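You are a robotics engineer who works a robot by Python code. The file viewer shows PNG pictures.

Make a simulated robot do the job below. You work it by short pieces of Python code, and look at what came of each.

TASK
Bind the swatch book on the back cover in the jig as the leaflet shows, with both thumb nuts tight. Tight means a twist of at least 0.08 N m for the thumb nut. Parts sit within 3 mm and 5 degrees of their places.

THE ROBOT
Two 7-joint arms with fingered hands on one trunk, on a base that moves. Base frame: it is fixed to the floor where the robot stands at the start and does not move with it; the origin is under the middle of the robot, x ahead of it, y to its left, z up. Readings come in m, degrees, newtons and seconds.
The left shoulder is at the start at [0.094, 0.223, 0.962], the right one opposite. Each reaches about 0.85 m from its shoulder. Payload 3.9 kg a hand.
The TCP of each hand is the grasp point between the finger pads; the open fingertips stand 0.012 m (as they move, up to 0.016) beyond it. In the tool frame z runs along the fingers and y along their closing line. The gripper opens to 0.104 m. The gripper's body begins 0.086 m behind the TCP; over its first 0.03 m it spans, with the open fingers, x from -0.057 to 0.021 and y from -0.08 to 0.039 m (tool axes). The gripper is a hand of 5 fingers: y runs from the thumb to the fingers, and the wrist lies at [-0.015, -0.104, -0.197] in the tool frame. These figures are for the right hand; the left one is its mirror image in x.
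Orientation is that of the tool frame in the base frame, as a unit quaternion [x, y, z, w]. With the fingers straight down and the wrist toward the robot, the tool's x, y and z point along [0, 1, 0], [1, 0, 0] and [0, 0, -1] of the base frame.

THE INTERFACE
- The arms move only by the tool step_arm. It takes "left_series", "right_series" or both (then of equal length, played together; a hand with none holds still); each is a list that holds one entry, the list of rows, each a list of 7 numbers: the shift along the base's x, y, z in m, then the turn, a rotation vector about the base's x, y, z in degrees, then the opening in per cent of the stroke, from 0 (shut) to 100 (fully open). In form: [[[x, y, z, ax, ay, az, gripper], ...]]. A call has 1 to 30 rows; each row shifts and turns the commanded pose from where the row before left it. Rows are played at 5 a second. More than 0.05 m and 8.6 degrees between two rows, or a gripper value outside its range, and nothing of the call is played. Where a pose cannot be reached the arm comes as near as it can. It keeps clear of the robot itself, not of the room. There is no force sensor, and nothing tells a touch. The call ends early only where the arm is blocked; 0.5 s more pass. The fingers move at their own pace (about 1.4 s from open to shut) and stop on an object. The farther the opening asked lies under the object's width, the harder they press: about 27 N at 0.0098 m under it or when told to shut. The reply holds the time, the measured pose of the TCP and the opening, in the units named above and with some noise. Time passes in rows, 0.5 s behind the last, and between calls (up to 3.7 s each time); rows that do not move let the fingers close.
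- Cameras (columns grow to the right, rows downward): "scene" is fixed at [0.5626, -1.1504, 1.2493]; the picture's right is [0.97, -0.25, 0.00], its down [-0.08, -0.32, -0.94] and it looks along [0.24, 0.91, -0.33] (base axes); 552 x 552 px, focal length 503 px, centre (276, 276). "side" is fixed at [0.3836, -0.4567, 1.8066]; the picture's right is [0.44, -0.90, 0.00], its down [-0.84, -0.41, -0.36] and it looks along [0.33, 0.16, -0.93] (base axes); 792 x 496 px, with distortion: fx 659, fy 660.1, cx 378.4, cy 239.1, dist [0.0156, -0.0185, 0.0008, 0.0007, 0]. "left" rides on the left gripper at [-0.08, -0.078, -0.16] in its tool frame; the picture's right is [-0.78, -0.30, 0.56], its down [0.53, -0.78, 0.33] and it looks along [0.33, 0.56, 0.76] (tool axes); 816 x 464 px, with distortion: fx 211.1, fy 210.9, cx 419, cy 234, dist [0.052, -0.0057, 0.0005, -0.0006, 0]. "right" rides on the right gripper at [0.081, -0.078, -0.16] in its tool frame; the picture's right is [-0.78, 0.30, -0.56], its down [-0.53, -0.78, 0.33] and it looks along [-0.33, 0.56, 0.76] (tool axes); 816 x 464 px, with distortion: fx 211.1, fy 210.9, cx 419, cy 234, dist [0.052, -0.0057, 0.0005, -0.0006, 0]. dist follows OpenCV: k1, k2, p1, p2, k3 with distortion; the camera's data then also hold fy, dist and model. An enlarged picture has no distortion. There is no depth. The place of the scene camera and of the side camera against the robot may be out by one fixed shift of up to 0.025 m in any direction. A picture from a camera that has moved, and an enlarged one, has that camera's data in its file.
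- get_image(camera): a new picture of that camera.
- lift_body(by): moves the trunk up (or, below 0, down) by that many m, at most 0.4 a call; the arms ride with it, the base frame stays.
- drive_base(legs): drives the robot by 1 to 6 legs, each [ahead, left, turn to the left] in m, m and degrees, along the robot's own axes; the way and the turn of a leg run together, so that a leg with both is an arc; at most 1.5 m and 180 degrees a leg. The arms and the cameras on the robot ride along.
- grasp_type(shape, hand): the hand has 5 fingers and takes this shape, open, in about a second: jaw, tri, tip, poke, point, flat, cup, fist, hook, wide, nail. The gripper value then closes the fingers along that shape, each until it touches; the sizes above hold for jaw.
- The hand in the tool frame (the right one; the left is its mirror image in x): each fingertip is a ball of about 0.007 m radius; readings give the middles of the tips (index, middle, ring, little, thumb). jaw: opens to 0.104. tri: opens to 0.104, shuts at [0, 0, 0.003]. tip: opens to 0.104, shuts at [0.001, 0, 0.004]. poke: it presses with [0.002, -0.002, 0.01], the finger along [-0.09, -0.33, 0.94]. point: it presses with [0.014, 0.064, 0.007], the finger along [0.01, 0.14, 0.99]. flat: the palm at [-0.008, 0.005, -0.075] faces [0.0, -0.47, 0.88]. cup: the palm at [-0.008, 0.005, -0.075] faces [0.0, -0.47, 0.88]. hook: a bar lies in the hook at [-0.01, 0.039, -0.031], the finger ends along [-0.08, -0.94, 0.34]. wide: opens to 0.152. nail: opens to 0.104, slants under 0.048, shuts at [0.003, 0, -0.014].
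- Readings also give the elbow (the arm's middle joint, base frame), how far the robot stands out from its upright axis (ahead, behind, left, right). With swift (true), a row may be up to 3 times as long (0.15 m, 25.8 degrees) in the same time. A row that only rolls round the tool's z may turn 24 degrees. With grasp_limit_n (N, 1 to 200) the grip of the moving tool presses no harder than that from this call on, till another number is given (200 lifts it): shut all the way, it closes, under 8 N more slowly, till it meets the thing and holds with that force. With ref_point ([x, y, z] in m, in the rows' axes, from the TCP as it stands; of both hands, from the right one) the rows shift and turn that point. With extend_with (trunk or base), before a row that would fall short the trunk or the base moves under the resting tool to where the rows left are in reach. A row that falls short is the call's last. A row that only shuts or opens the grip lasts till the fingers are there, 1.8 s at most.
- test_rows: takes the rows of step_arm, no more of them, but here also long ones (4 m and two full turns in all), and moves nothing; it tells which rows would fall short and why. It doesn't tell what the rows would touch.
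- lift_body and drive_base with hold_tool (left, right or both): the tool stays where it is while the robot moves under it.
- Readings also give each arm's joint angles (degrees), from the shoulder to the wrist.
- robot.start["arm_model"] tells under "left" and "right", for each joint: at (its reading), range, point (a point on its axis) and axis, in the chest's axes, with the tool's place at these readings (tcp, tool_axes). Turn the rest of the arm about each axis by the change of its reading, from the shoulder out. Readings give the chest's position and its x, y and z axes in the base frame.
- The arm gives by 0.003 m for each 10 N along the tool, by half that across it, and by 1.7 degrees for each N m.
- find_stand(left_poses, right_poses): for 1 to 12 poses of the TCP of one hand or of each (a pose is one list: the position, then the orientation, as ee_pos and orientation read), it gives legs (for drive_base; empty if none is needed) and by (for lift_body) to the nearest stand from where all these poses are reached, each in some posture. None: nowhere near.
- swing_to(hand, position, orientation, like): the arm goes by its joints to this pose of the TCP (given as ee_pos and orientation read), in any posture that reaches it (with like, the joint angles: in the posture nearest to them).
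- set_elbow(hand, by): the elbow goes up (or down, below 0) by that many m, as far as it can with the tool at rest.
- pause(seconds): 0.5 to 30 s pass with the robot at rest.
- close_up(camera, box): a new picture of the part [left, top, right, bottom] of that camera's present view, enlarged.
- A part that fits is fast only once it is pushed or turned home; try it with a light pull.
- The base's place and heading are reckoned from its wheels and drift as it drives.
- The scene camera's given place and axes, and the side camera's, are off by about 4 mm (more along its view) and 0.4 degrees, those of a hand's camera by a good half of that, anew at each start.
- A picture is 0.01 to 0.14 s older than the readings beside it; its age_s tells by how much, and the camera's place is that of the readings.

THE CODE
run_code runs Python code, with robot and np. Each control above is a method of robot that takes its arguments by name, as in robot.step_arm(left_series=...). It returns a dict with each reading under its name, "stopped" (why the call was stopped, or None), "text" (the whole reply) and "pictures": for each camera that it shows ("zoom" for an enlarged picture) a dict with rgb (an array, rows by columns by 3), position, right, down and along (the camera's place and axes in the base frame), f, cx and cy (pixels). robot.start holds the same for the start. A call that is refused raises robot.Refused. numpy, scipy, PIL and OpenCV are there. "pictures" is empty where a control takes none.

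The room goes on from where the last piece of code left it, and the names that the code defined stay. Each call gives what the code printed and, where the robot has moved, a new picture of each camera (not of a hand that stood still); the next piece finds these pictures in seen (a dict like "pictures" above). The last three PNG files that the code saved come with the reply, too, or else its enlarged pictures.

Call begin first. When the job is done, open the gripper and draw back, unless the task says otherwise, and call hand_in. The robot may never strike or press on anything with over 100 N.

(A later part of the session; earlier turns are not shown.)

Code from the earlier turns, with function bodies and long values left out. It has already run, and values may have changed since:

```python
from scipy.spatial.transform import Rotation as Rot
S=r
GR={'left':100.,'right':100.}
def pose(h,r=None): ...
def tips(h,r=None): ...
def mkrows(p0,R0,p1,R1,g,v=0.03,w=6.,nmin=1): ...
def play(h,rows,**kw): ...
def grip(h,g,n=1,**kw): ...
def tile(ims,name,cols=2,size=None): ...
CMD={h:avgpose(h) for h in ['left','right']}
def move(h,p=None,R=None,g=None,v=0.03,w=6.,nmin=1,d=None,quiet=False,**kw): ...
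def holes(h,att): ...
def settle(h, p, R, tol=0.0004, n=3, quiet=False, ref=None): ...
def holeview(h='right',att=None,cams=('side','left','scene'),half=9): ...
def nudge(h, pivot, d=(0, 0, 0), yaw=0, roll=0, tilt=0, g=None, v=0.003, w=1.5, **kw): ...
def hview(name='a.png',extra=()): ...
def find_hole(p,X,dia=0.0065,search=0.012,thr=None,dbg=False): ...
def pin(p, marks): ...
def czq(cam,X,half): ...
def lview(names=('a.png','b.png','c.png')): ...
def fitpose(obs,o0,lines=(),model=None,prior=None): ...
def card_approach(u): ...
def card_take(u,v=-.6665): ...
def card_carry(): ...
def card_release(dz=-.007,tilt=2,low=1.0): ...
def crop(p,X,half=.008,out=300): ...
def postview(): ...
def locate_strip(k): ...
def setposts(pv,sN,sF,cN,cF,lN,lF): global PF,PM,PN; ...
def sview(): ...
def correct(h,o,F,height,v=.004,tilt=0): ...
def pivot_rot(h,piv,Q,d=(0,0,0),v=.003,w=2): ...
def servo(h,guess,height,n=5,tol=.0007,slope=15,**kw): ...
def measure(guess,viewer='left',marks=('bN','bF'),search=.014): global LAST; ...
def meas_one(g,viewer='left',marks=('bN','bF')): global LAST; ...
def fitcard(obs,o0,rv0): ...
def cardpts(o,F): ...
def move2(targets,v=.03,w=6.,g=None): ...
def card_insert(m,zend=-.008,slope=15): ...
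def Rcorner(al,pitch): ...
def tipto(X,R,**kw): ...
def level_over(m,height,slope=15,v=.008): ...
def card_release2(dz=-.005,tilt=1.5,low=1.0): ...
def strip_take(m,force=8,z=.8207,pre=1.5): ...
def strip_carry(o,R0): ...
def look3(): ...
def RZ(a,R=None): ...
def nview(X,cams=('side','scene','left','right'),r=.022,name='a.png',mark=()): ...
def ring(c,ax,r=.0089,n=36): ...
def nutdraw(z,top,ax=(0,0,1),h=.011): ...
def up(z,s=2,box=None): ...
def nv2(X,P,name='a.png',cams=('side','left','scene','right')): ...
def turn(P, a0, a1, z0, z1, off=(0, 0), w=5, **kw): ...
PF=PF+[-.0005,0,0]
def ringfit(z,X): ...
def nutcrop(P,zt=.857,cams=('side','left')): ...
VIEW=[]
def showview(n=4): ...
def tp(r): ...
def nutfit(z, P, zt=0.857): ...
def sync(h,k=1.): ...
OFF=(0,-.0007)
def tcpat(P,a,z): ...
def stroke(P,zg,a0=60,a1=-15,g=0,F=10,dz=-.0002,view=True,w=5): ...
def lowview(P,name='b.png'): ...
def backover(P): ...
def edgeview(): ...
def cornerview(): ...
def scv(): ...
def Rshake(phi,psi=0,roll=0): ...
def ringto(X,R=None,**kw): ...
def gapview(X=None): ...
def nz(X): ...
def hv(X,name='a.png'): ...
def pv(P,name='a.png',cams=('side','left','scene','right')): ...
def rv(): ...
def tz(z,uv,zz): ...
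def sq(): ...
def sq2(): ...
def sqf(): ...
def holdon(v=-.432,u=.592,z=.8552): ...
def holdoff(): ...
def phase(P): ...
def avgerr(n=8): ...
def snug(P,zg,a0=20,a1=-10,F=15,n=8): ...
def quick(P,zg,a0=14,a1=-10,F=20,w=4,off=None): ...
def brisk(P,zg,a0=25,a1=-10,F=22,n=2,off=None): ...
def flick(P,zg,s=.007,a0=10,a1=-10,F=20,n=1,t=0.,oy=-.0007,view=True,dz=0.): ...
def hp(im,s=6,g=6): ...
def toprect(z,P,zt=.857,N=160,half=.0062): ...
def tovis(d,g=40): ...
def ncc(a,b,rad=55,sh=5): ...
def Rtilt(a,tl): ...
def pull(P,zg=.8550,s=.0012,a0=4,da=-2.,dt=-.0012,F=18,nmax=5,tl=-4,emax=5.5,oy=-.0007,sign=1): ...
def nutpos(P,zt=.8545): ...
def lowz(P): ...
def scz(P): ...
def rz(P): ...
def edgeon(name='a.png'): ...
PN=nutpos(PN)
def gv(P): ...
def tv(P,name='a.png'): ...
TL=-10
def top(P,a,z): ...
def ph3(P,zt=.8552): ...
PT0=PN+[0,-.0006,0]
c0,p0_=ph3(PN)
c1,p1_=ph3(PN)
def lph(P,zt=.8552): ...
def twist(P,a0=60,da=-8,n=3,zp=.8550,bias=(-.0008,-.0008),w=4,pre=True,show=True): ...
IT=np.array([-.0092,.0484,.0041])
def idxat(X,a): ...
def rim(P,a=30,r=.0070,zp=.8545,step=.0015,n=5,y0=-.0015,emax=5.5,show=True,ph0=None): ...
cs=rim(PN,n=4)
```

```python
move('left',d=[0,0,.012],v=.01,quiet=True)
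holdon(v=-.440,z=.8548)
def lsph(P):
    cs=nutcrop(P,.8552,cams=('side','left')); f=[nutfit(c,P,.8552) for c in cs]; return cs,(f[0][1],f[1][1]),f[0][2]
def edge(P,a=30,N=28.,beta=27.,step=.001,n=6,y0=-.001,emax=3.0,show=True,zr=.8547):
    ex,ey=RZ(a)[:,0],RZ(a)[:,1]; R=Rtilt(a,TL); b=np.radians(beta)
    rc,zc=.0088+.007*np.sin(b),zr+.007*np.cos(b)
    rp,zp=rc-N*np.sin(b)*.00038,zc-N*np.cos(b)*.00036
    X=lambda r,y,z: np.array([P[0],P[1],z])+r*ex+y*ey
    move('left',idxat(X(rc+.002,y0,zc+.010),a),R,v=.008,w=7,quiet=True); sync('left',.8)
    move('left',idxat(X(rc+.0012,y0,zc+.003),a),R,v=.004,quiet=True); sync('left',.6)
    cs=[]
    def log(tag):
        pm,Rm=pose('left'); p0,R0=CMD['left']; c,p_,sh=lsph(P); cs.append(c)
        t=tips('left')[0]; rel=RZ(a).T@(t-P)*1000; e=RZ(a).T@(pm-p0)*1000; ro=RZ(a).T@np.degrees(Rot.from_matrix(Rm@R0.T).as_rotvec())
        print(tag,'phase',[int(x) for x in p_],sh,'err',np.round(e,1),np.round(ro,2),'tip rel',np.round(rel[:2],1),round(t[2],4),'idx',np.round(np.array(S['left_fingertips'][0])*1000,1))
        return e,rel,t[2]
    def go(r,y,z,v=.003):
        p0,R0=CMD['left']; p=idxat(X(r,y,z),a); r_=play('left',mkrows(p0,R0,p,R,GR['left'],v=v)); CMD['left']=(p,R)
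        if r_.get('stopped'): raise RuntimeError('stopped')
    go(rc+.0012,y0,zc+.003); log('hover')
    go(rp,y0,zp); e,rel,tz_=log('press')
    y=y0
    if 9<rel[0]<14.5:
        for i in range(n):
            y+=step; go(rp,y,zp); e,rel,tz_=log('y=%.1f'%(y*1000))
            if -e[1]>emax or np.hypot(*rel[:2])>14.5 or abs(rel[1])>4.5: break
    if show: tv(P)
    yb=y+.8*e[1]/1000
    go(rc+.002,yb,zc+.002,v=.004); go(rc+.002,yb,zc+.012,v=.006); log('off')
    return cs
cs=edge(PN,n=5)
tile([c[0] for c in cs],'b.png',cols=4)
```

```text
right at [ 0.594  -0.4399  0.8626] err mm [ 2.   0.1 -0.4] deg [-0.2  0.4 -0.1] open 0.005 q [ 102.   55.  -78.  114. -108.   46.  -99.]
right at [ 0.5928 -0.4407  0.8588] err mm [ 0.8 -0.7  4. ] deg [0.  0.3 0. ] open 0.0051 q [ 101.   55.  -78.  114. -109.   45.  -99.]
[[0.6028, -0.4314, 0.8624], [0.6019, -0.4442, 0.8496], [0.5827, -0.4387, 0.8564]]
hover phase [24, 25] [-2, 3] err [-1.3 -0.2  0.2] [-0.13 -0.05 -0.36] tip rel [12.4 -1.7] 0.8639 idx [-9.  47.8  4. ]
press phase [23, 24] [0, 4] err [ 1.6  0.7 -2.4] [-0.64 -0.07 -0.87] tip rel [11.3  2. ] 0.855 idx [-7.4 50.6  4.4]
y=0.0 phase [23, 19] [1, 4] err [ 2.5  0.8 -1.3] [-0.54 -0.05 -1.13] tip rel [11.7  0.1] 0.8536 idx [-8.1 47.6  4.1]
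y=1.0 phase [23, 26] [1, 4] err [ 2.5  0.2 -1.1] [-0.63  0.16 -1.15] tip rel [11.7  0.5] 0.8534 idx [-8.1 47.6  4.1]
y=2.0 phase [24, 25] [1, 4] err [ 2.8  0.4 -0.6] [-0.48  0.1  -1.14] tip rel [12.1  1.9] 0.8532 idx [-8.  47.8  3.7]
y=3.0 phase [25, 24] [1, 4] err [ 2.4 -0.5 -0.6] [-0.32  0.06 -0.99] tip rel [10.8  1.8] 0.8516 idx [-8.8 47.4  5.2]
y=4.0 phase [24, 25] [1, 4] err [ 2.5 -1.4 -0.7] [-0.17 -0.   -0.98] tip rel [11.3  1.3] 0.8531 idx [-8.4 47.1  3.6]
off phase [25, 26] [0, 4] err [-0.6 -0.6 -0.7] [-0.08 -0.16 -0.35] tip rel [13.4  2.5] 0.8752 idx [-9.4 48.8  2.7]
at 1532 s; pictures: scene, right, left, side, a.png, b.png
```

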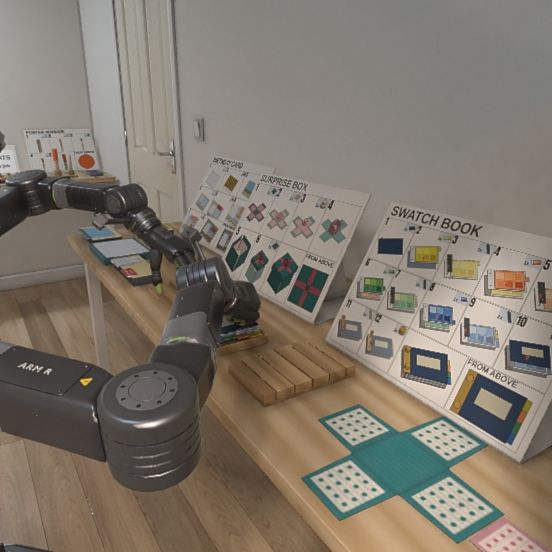

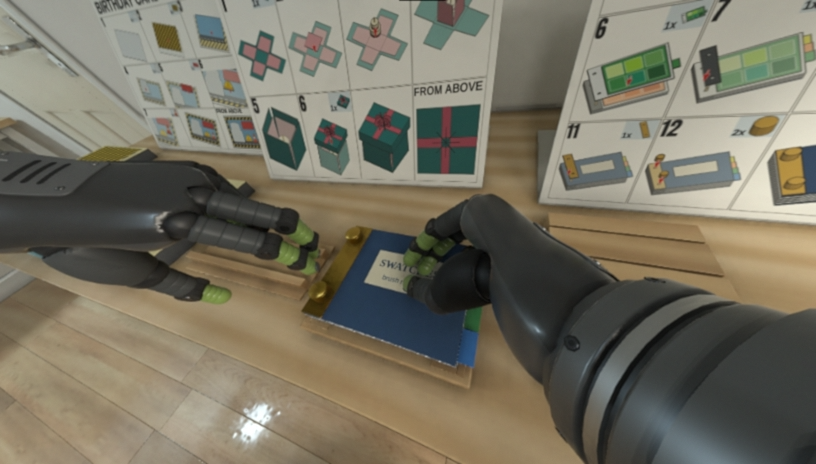

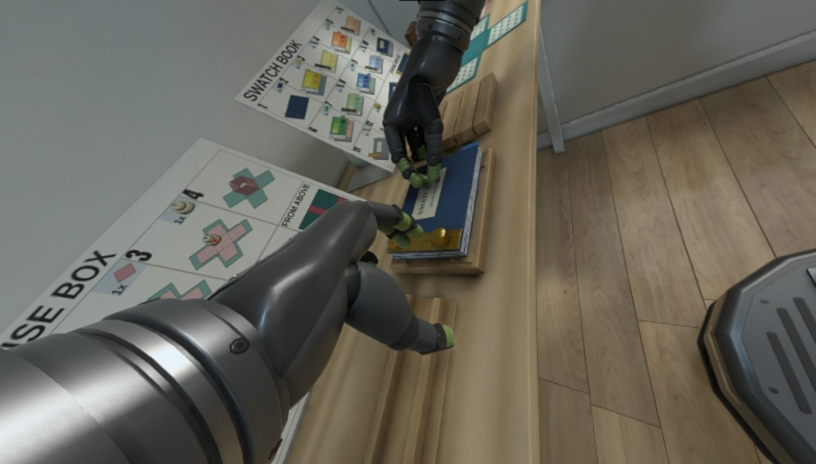

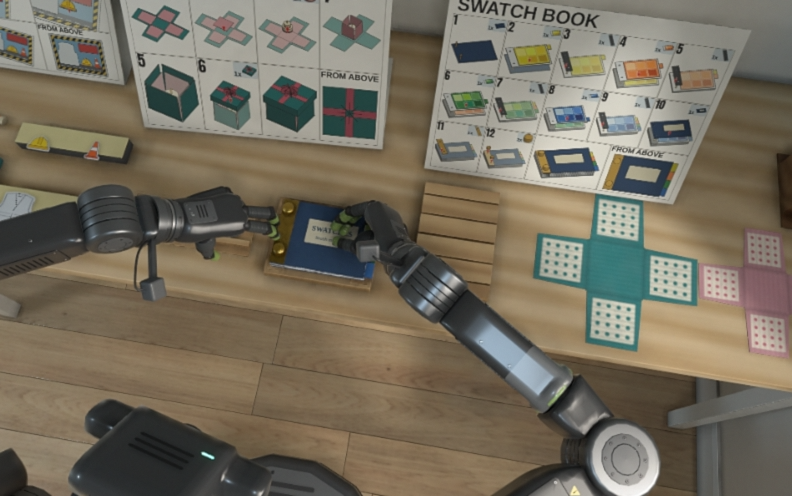

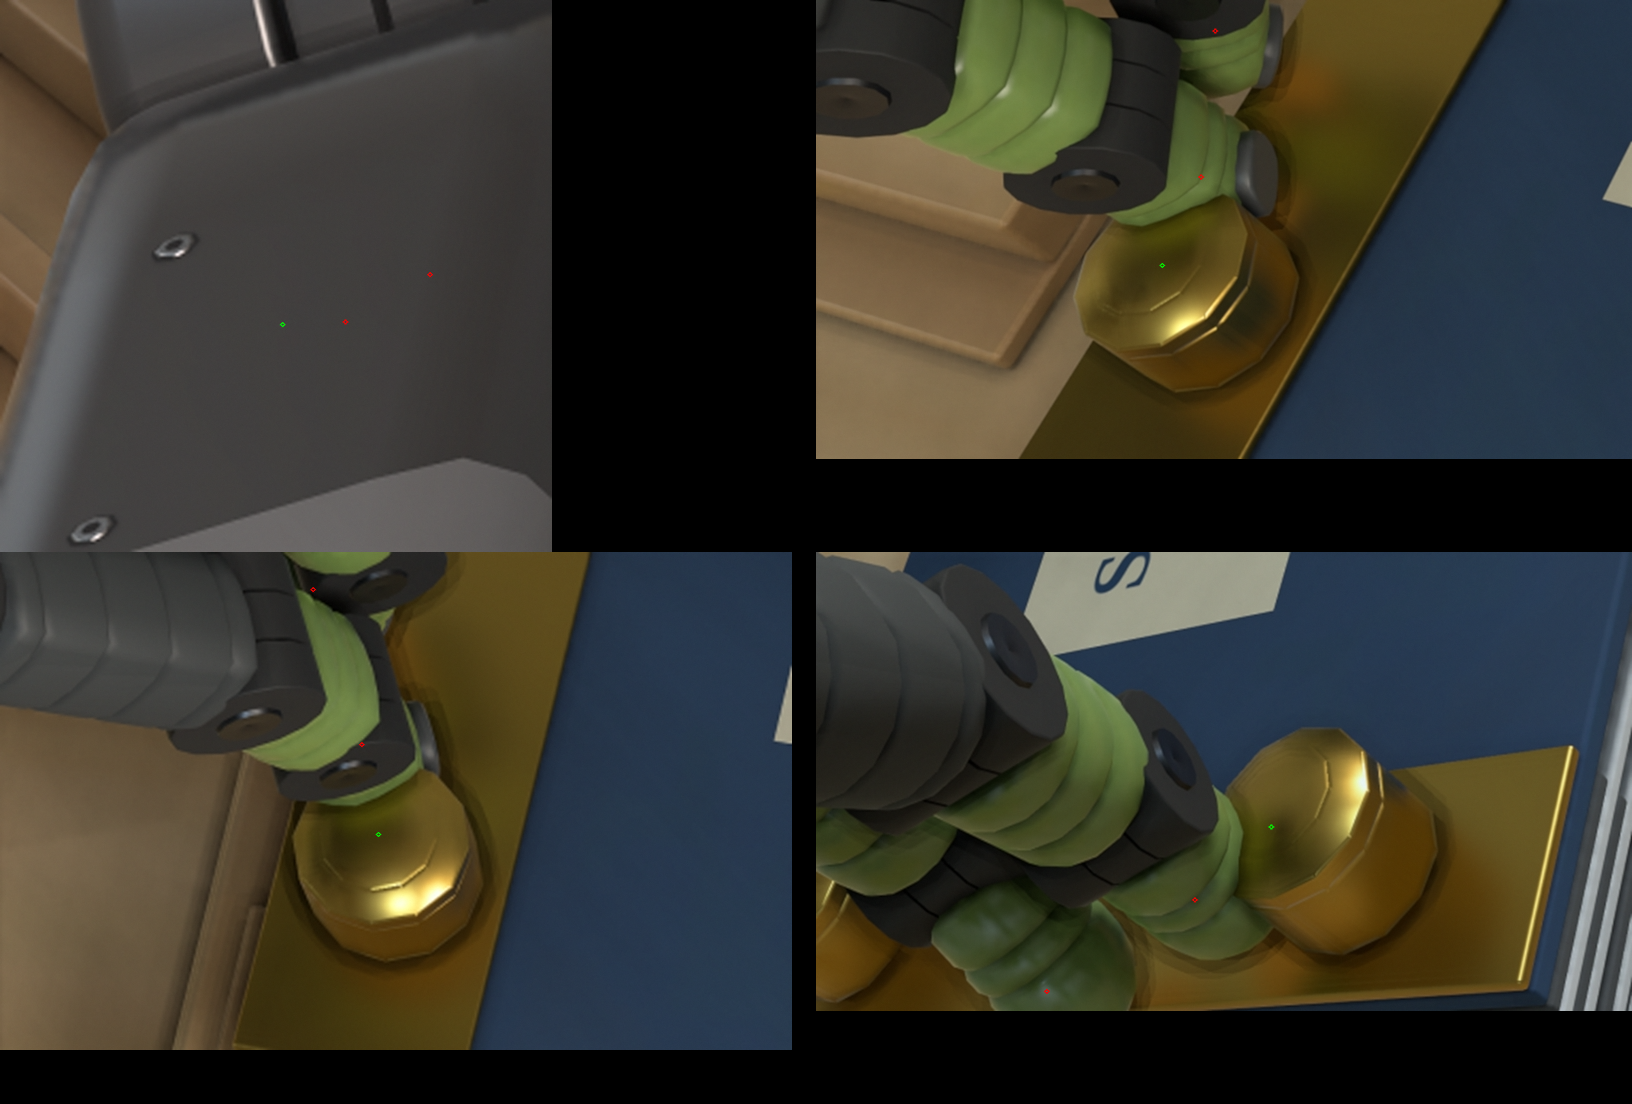

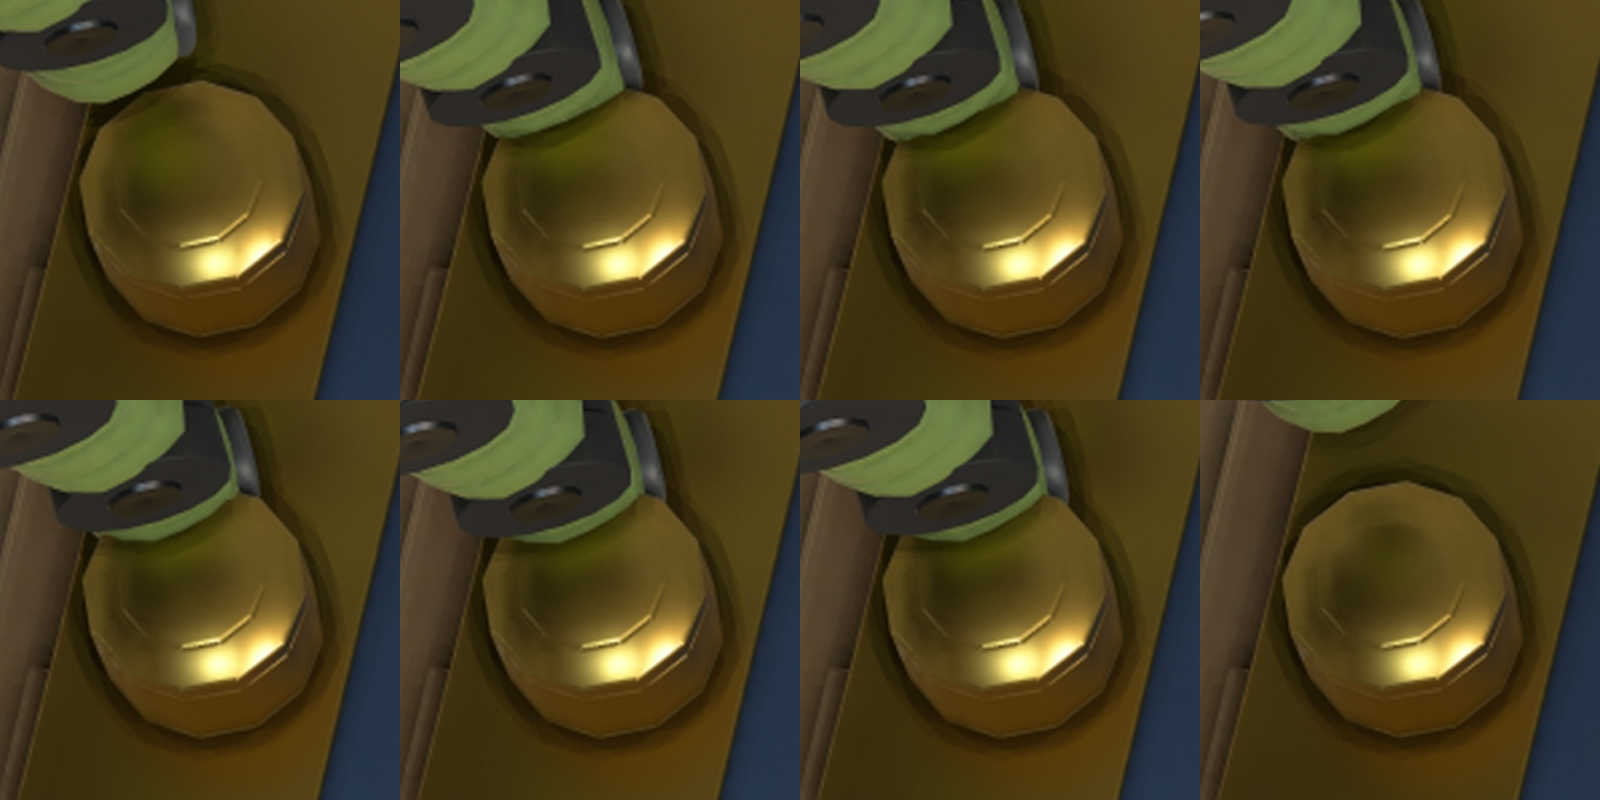

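```python
VT=np.array([-.0002,.0484,.0041])
def vee(P,a0=45,da=-6.,dx=-.0005,n=5,yp=.001,zb=.8518,tl=-5,show=True,sgn=1):
    def pos(a,x,y,z): return np.array([P[0],P[1],z])+RZ(a)@np.array([x,y,0])-Rtilt(a,tl)@VT
    move('left',pos(a0,0,.016,.875),Rtilt(a0,tl),v=.01,w=7,quiet=True); sync('left',.8)
    move('left',pos(a0,0,.016,.860),Rtilt(a0,tl),v=.006,quiet=True); sync('left',.6)
    cs=[]; st={'a':a0}
    def log(tag):
        a=st['a']; pm,Rm=pose('left'); p0,R0=CMD['left']; c,p_=lph(P); cs.append(c)
        t=tips('left')[:2]; rel=(t-P)@RZ(a)*1000; e=RZ(a).T@(pm-p0)*1000; ro=RZ(a).T@np.degrees(Rot.from_matrix(Rm@R0.T).as_rotvec())
        print(tag,'phase',int(p_),'err',np.round(e,1),np.round(ro,2),'rel',np.round(rel[:,:2],1).tolist(),'z',np.round(t[:,2],4),'y',np.round(np.array(S['left_fingertips'])[:2,1]*1000,1))
        return e,rel,t[:,2]
    def go(a,x,y,z,v=.003,w=4):
        p0,R0=CMD['left']; p,R=pos(a,x,y,z),Rtilt(a,tl); r_=play('left',mkrows(p0,R0,p,R,GR['left'],v=v,w=w),grasp_limit_n=200); CMD['left']=(p,R); st['a']=a
        if r_.get('stopped'): raise RuntimeError('stopped')
    go(a0,0,.016,zb); log('hover')
    go(a0,0,yp,zb); e,rel,z=log('press')
    a,x=a0,0
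    for i in range(n):
        if z.max()>.8555 or np.abs(rel[:,0]).max()>13.5: print('slipping'); break
        a+=da; x+=dx; go(a,x,yp,zb,v=.02); e,rel,z=log('a=%g'%a)
    if show: tv(P)
    go(a,x+.8*e[0]/1000,.016,zb+.001,v=.004); log('off'); go(a,0,.016,.875,v=.008)
    return cs
cs=vee(PN,yp=.002,n=5)
tile(cs,'b.png',cols=4)
```

```text
hover phase 20 err [-0.3  0.  -1. ] [-0.39 -0.16 -0.06] rel [[-8.9, 16.1], [9.3, 15.6]] z [0.8536 0.8539] y [48.5 48. ]
press phase 24 err [ 0.   3.  -0.8] [-0.6  -0.03 -0.06] rel [[-9.4, 8.2], [10.5, 8.0]] z [0.8533 0.8537] y [51.6 51.4]
a=39 phase 25 err [-0.6  3.  -0.5] [-0.39  0.1  -0.42] rel [[-10.3, 6.4], [9.7, 5.8]] z [0.8539 0.8527] y [49.9 49.3]
a=33 phase 26 err [-0.1  3.5 -2. ] [-0.68  0.24 -0.37] rel [[-9.9, 2.6], [8.8, 6.8]] z [0.8531 0.8551] y [45.3 49.8]
a=27 phase 26 err [-0.6  2.2 -1.8] [-0.71  0.04  0.01] rel [[-9.9, 3.6], [6.9, 6.8]] z [0.8538 0.8544] y [47.7 51. ]
a=21 phase 25 err [ 0.3  2.2 -1.9] [-0.58 -0.   -0.47] rel [[-9.3, 4.7], [7.7, 6.7]] z [0.8546 0.8544] y [48.9 51. ]
a=15 phase 25 err [ 2.8  3.7 -0.8] [-0.79  0.22 -0.67] rel [[-7.9, 6.1], [10.4, 5.8]] z [0.854  0.8538] y [48.7 48.6]
off phase 25 err [ 0.   1.2 -1.4] [-0.37  0.   -0.19] rel [[-8.8, 17.4], [6.7, 11.4]] z [0.8553 0.8539] y [48.7 42.6]
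at 1544 s; pictures: scene, left, side, a.png, b.png
```

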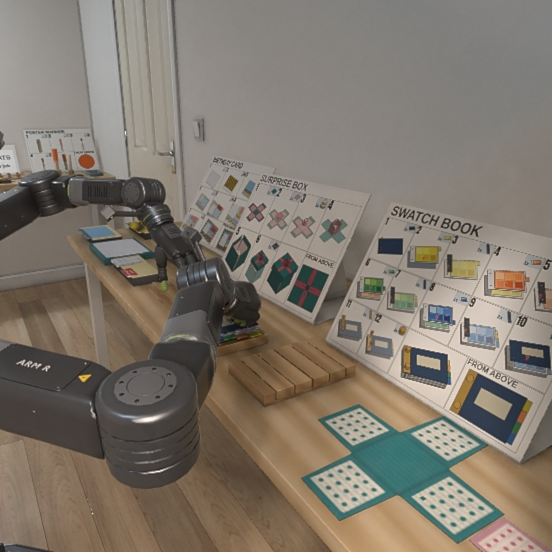

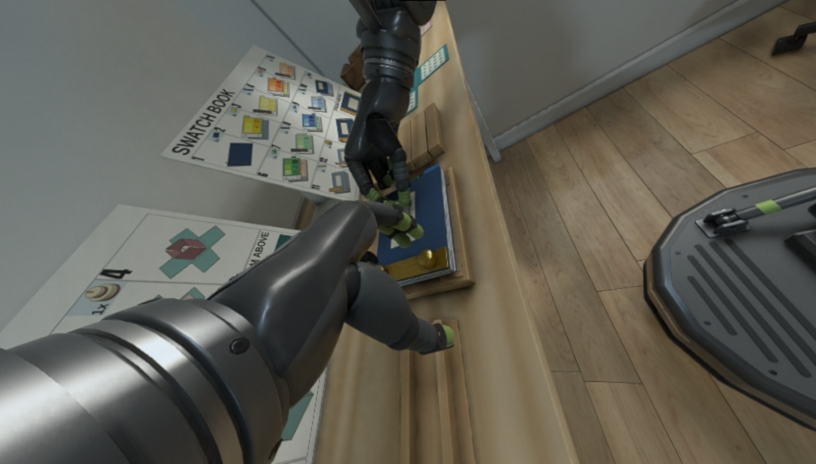

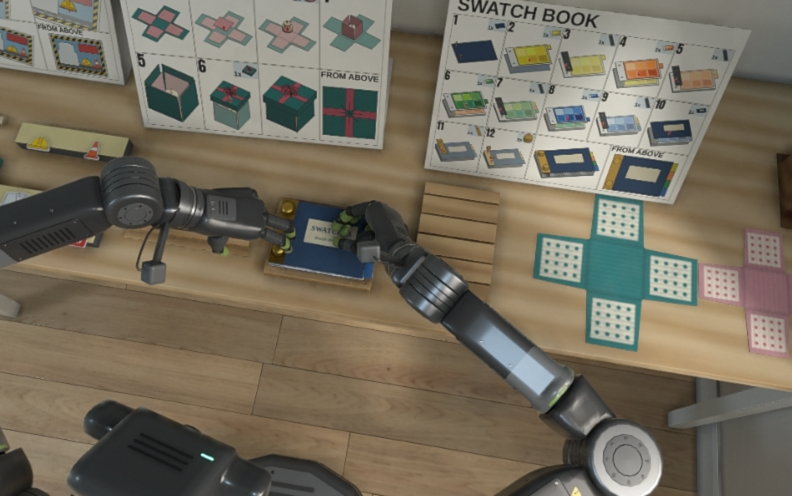

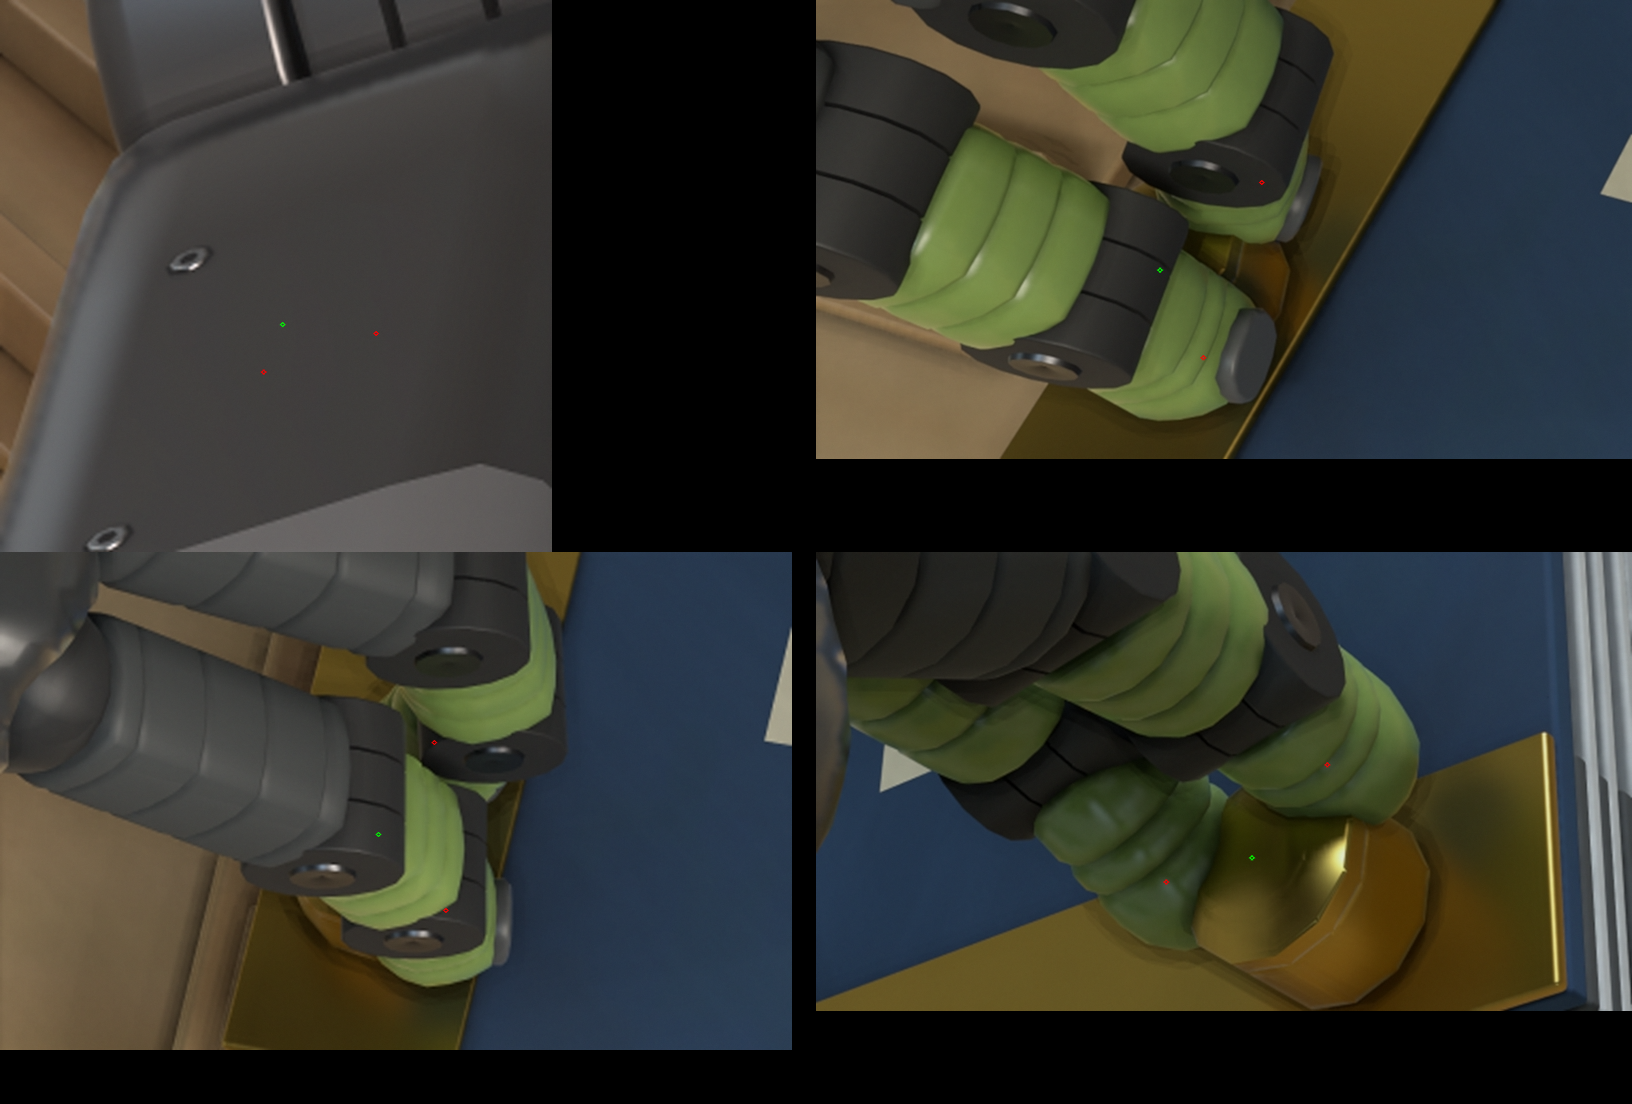

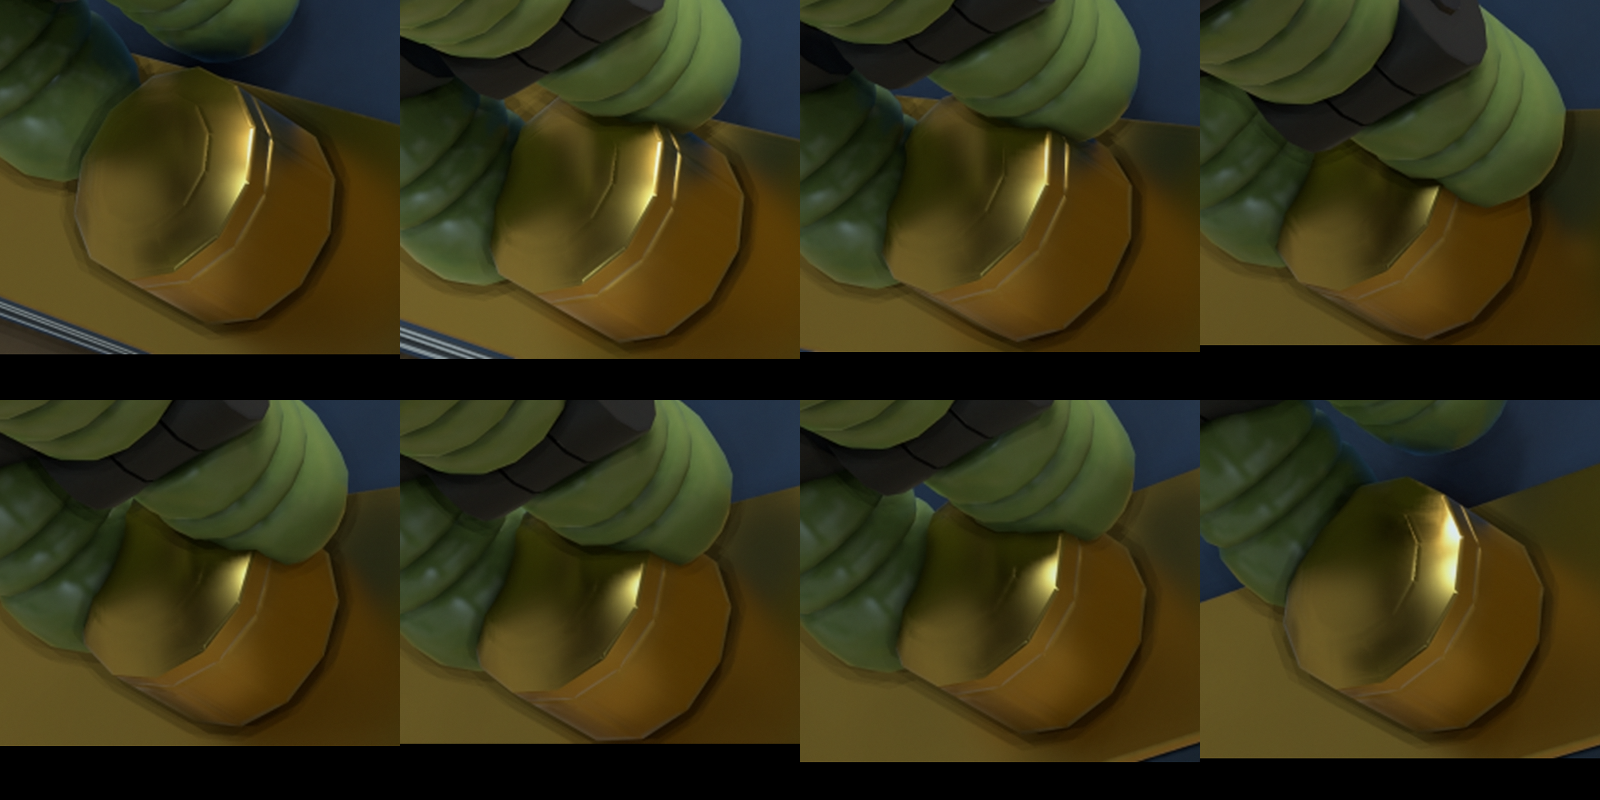

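```python
print(PN,PF)
print(pose('left'),pose('right'))
```

```text
[ 0.5561 -0.3482  0.851 ] [ 0.6256 -0.3485  0.8513]
(array([ 0.5476, -0.3177,  0.8736]), array([[ 0.9661,  0.2573,  0.0224],
       [ 0.2583, -0.962 , -0.0884],
       [-0.0012,  0.0911, -0.9958]])) (array([ 0.5935, -0.4411,  0.8583]), array([[-0.0012,  1.    , -0.0004],
       [ 0.7064,  0.0011,  0.7078],
       [ 0.7078,  0.0006, -0.7064]]))
at 1544 s; pictures: none, as the robot has not moved
```

```python
print(OFF)
move('left',d=[0,0,.012],v=.01)
grip('left',26,1)
move('left',tcpat(PN,0,.885),RZ(0),v=.02)
VIEW.append(nutcrop(PN)); print(nutfit(VIEW[-1][0],PN),nutfit(VIEW[-1][1],PN), nutpos(PN))
showview(1)
```

```text
(0, -0.0007)
left at [ 0.5469 -0.3156  0.8876] err mm [-1.   1.1  0.7] deg [-0.4  0.  -0. ] open 0.0812 q [124.  39. -94. 100. 116. -54. -17.]
left at [ 0.5558 -0.3503  0.887 ] err mm [-0.4 -1.4  2. ] deg [-0.4 -0.3  0. ] open 0.0285 q [125.  28. -92.  88. 124. -64. -34.]
(8.64, np.float64(24.0), [-8, 9]) (7.29, np.float64(25.0), [18, -6]) [ 0.5561 -0.3473  0.851 ]
at 1548 s; pictures: scene, left, side, a.png
```

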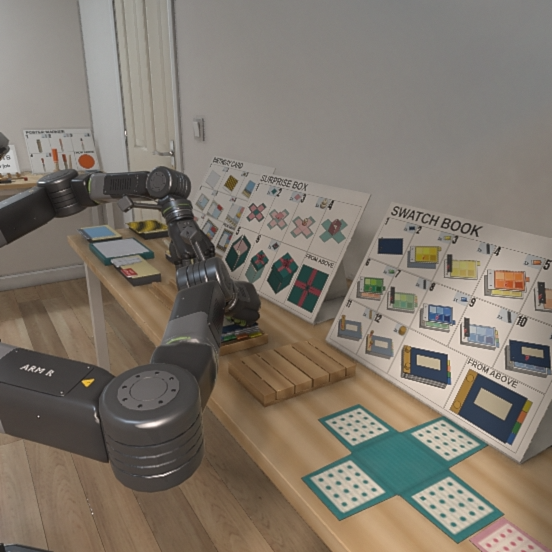

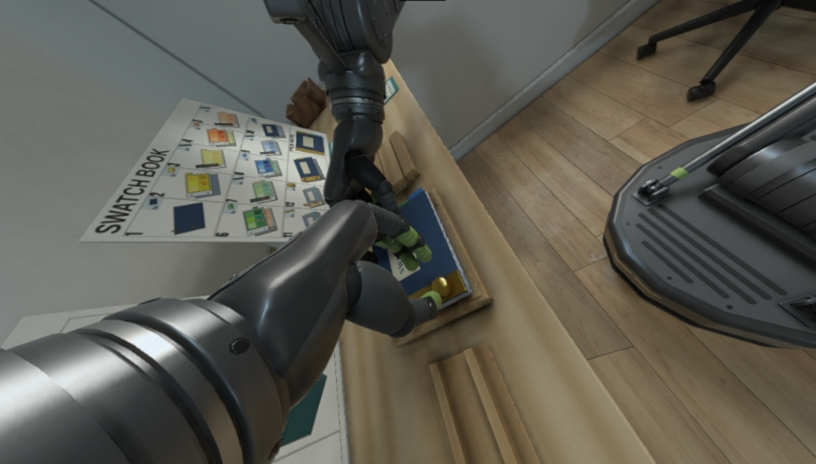

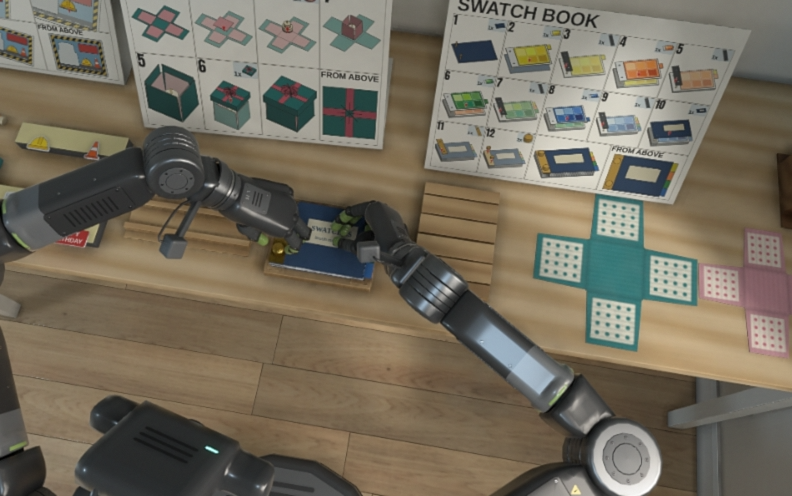

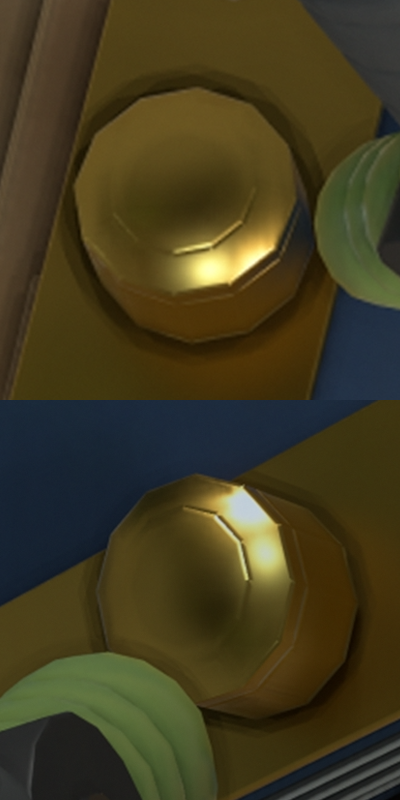

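```python
P=np.array([.5561,-.3478,.851])
quick(P,.8562,a0=20,a1=-10,F=15,w=4)
showview(2)
```

```text
pre [0.4 0.5 0.2] end err [ 1.8 -0.  -0.9] rot loaded [-0.47 -0.48  0.22] free [-0.3  -0.28  0.22] (0.0098, [[-7.4, 10.4, 4.1], [8.8, 10.1, 4.0], [-1.4, -14.0, 2.9]])
    PHASE (7.96, np.float64(3.0), [-1, 10]) (7.69, np.float64(4.0), [-1, -13])
at 1557 s; pictures: scene, side, a.png
```

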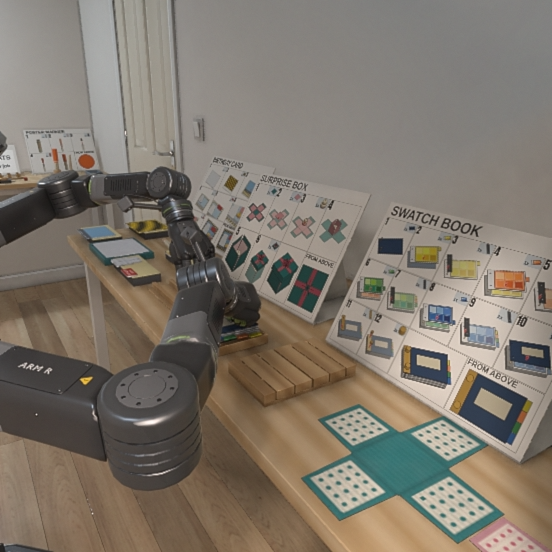

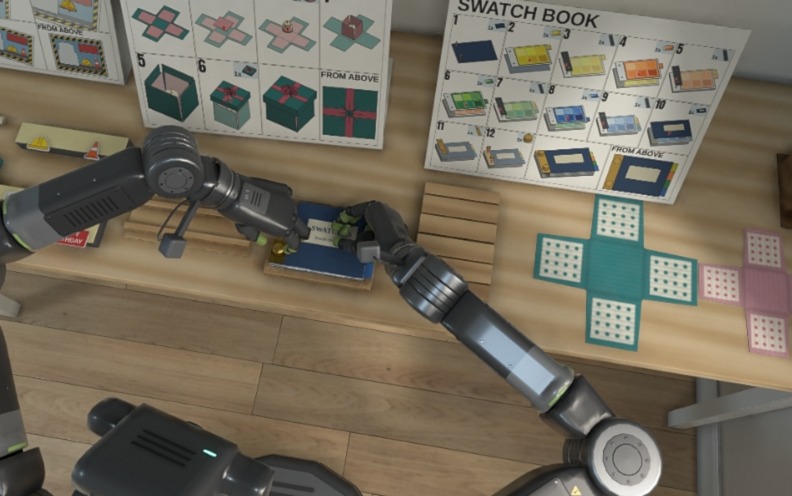

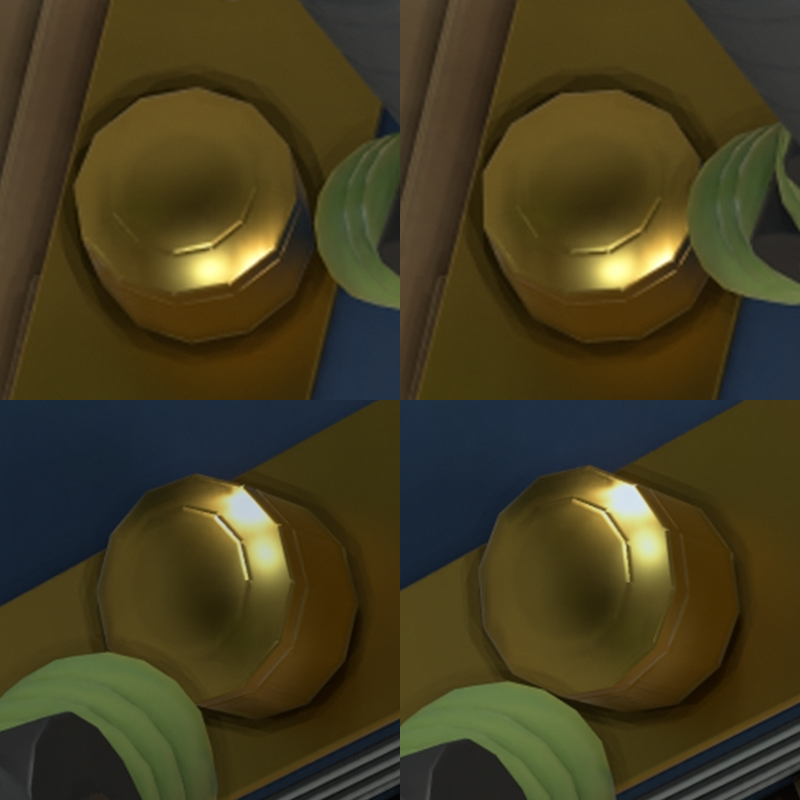

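```python
P=nutpos(PN); print(P)
P=np.array([.5561,-.3478,.851])
quick(P,.8562,a0=20,a1=-10,F=15,w=4)
showview(3)
```

```text
[ 0.5561 -0.3474  0.851 ]
pre [-2.3 -1.4 -0.2] end err [ 1.6 -1.  -0.6] rot loaded [-0.31  0.19  0.11] free [-0.2   0.16 -0.  ] (0.0106, [[-7.8, 9.1, 3.9], [8.8, 8.2, 4.0], [-2.7, -12.8, 1.7]])
    PHASE (8.41, np.float64(2.0), [-1, 10]) (7.61, np.float64(1.0), [-1, 8])
at 1565 s; pictures: scene, side, a.png
```

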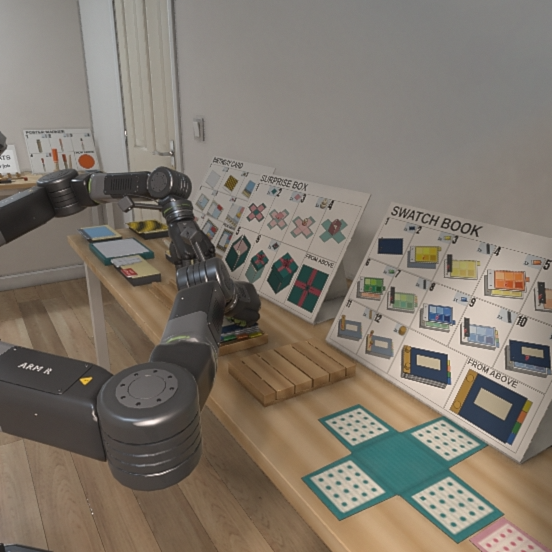

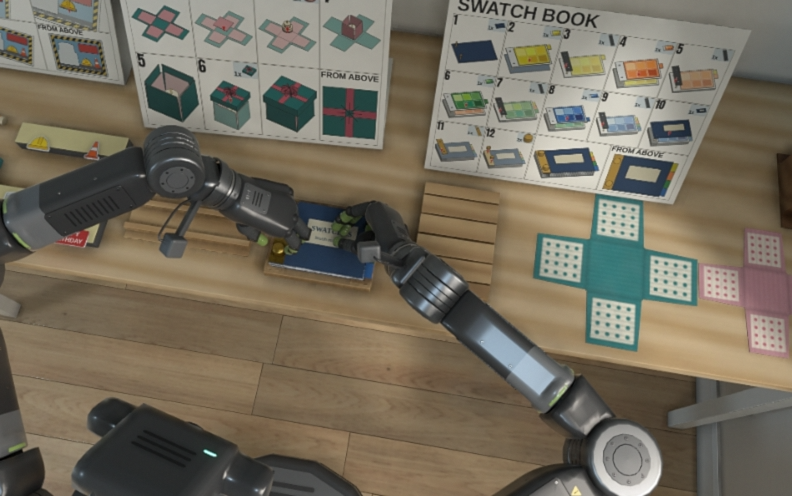

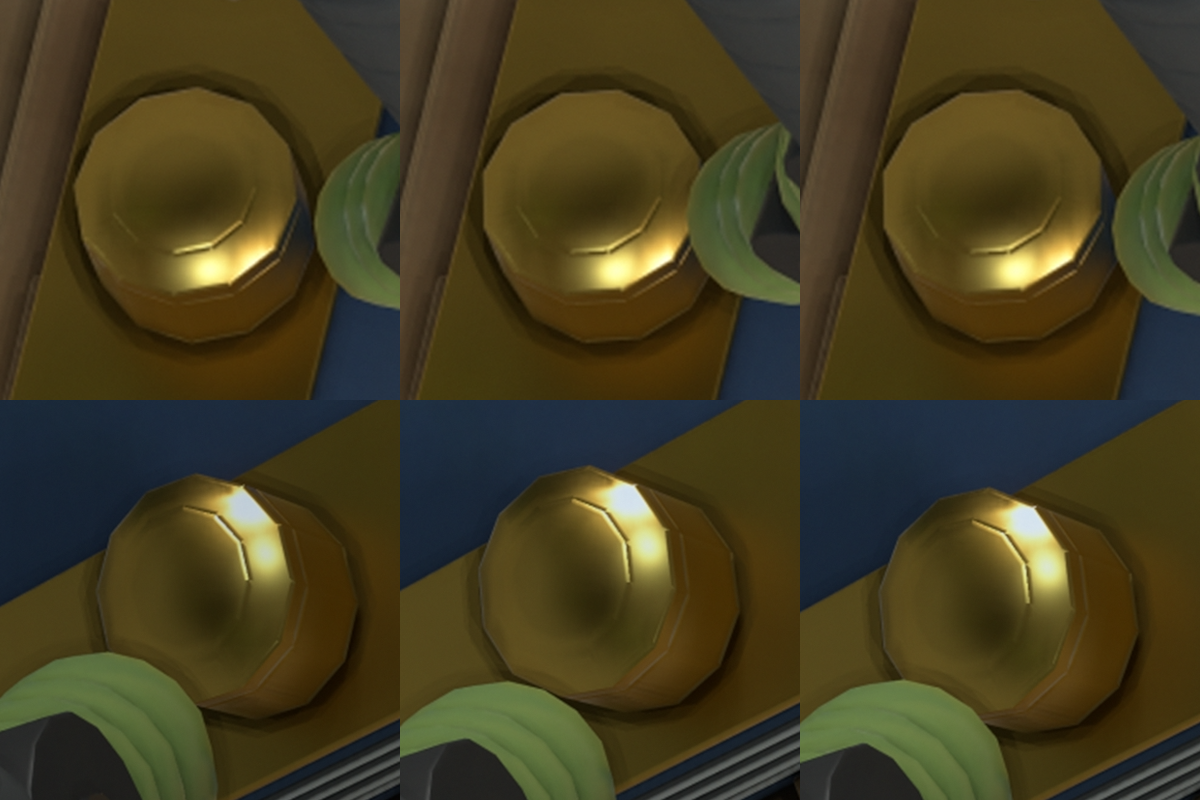

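```python
quick(P,.8562,a0=10,a1=-8,F=15,w=3)
showview(4)
```

```text
pre [ 0.1  0.3 -0.4] end err [-0.7  2.8  1. ] rot loaded [-0.34  0.07  0.52] free [-0.34  0.07  0.52] (0.0051, [[-9.1, 3.9, 3.4], [11.0, 10.9, 4.6], [-2.4, -5.2, 0.3]])
    PHASE (7.91, np.float64(6.0), [11, 4]) (8.37, np.float64(7.0), [-1, 6])
at 1573 s; pictures: scene, side, a.png
```

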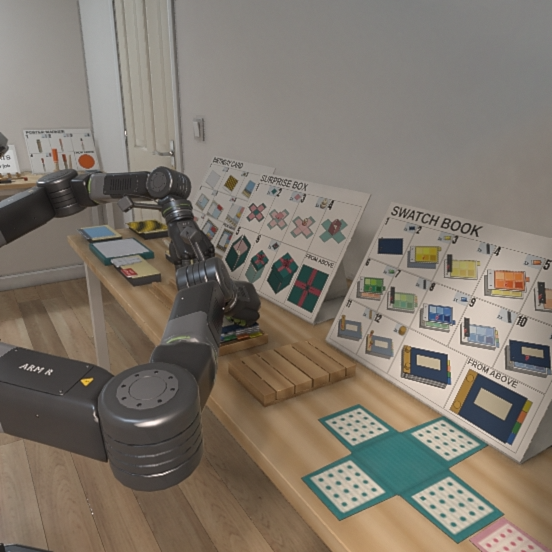

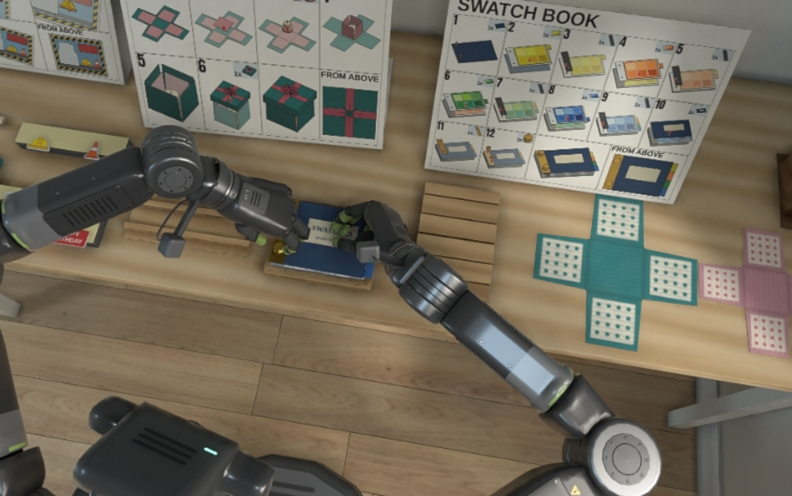

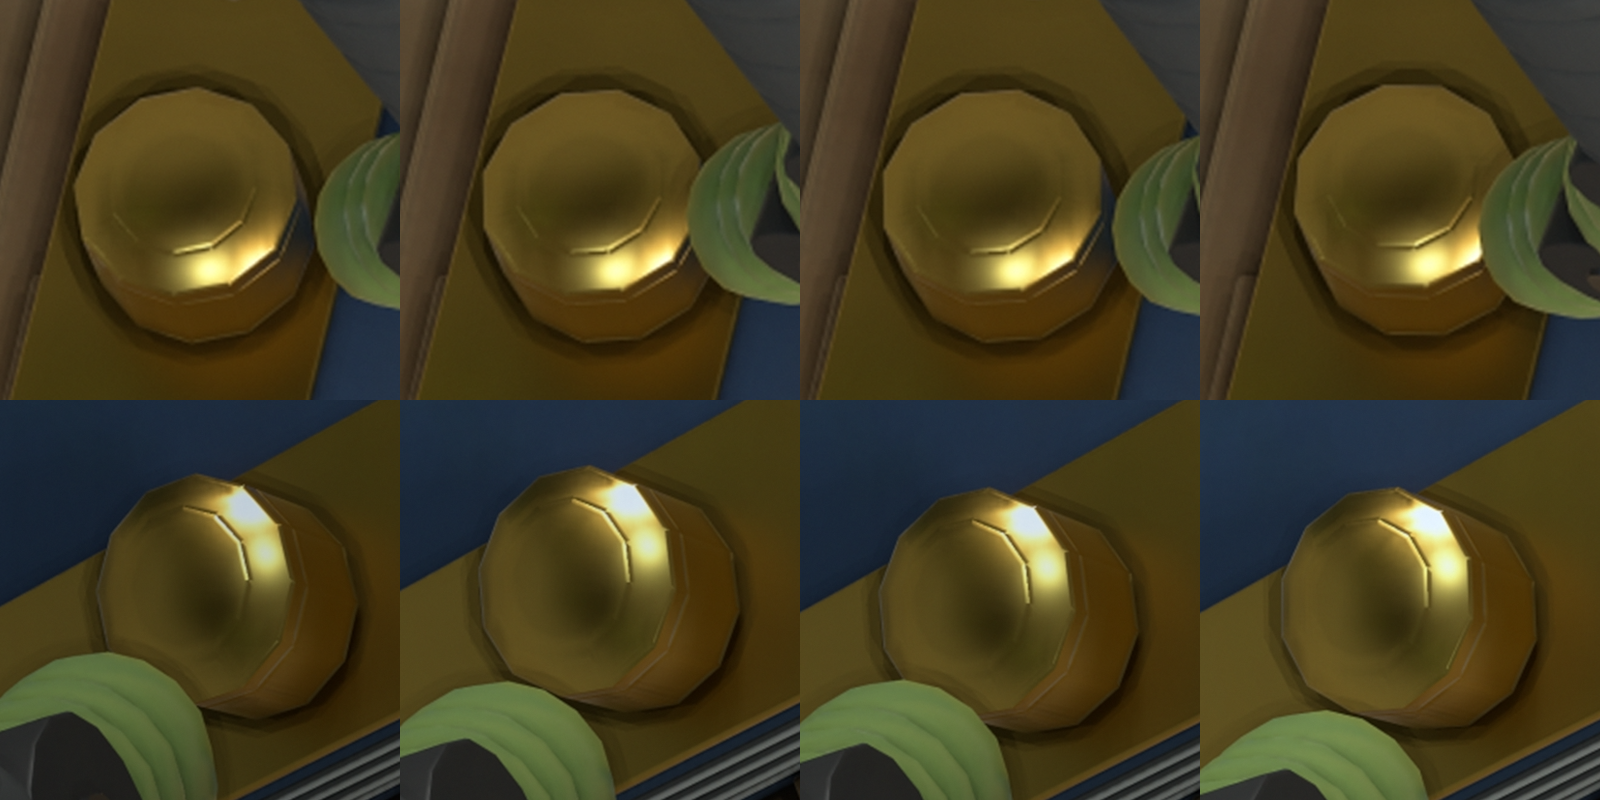

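```python
print(nutpos(PN))
```

```text
[ 0.5567 -0.3482  0.851 ]
at 1573 s; pictures: none, as the robot has not moved
```

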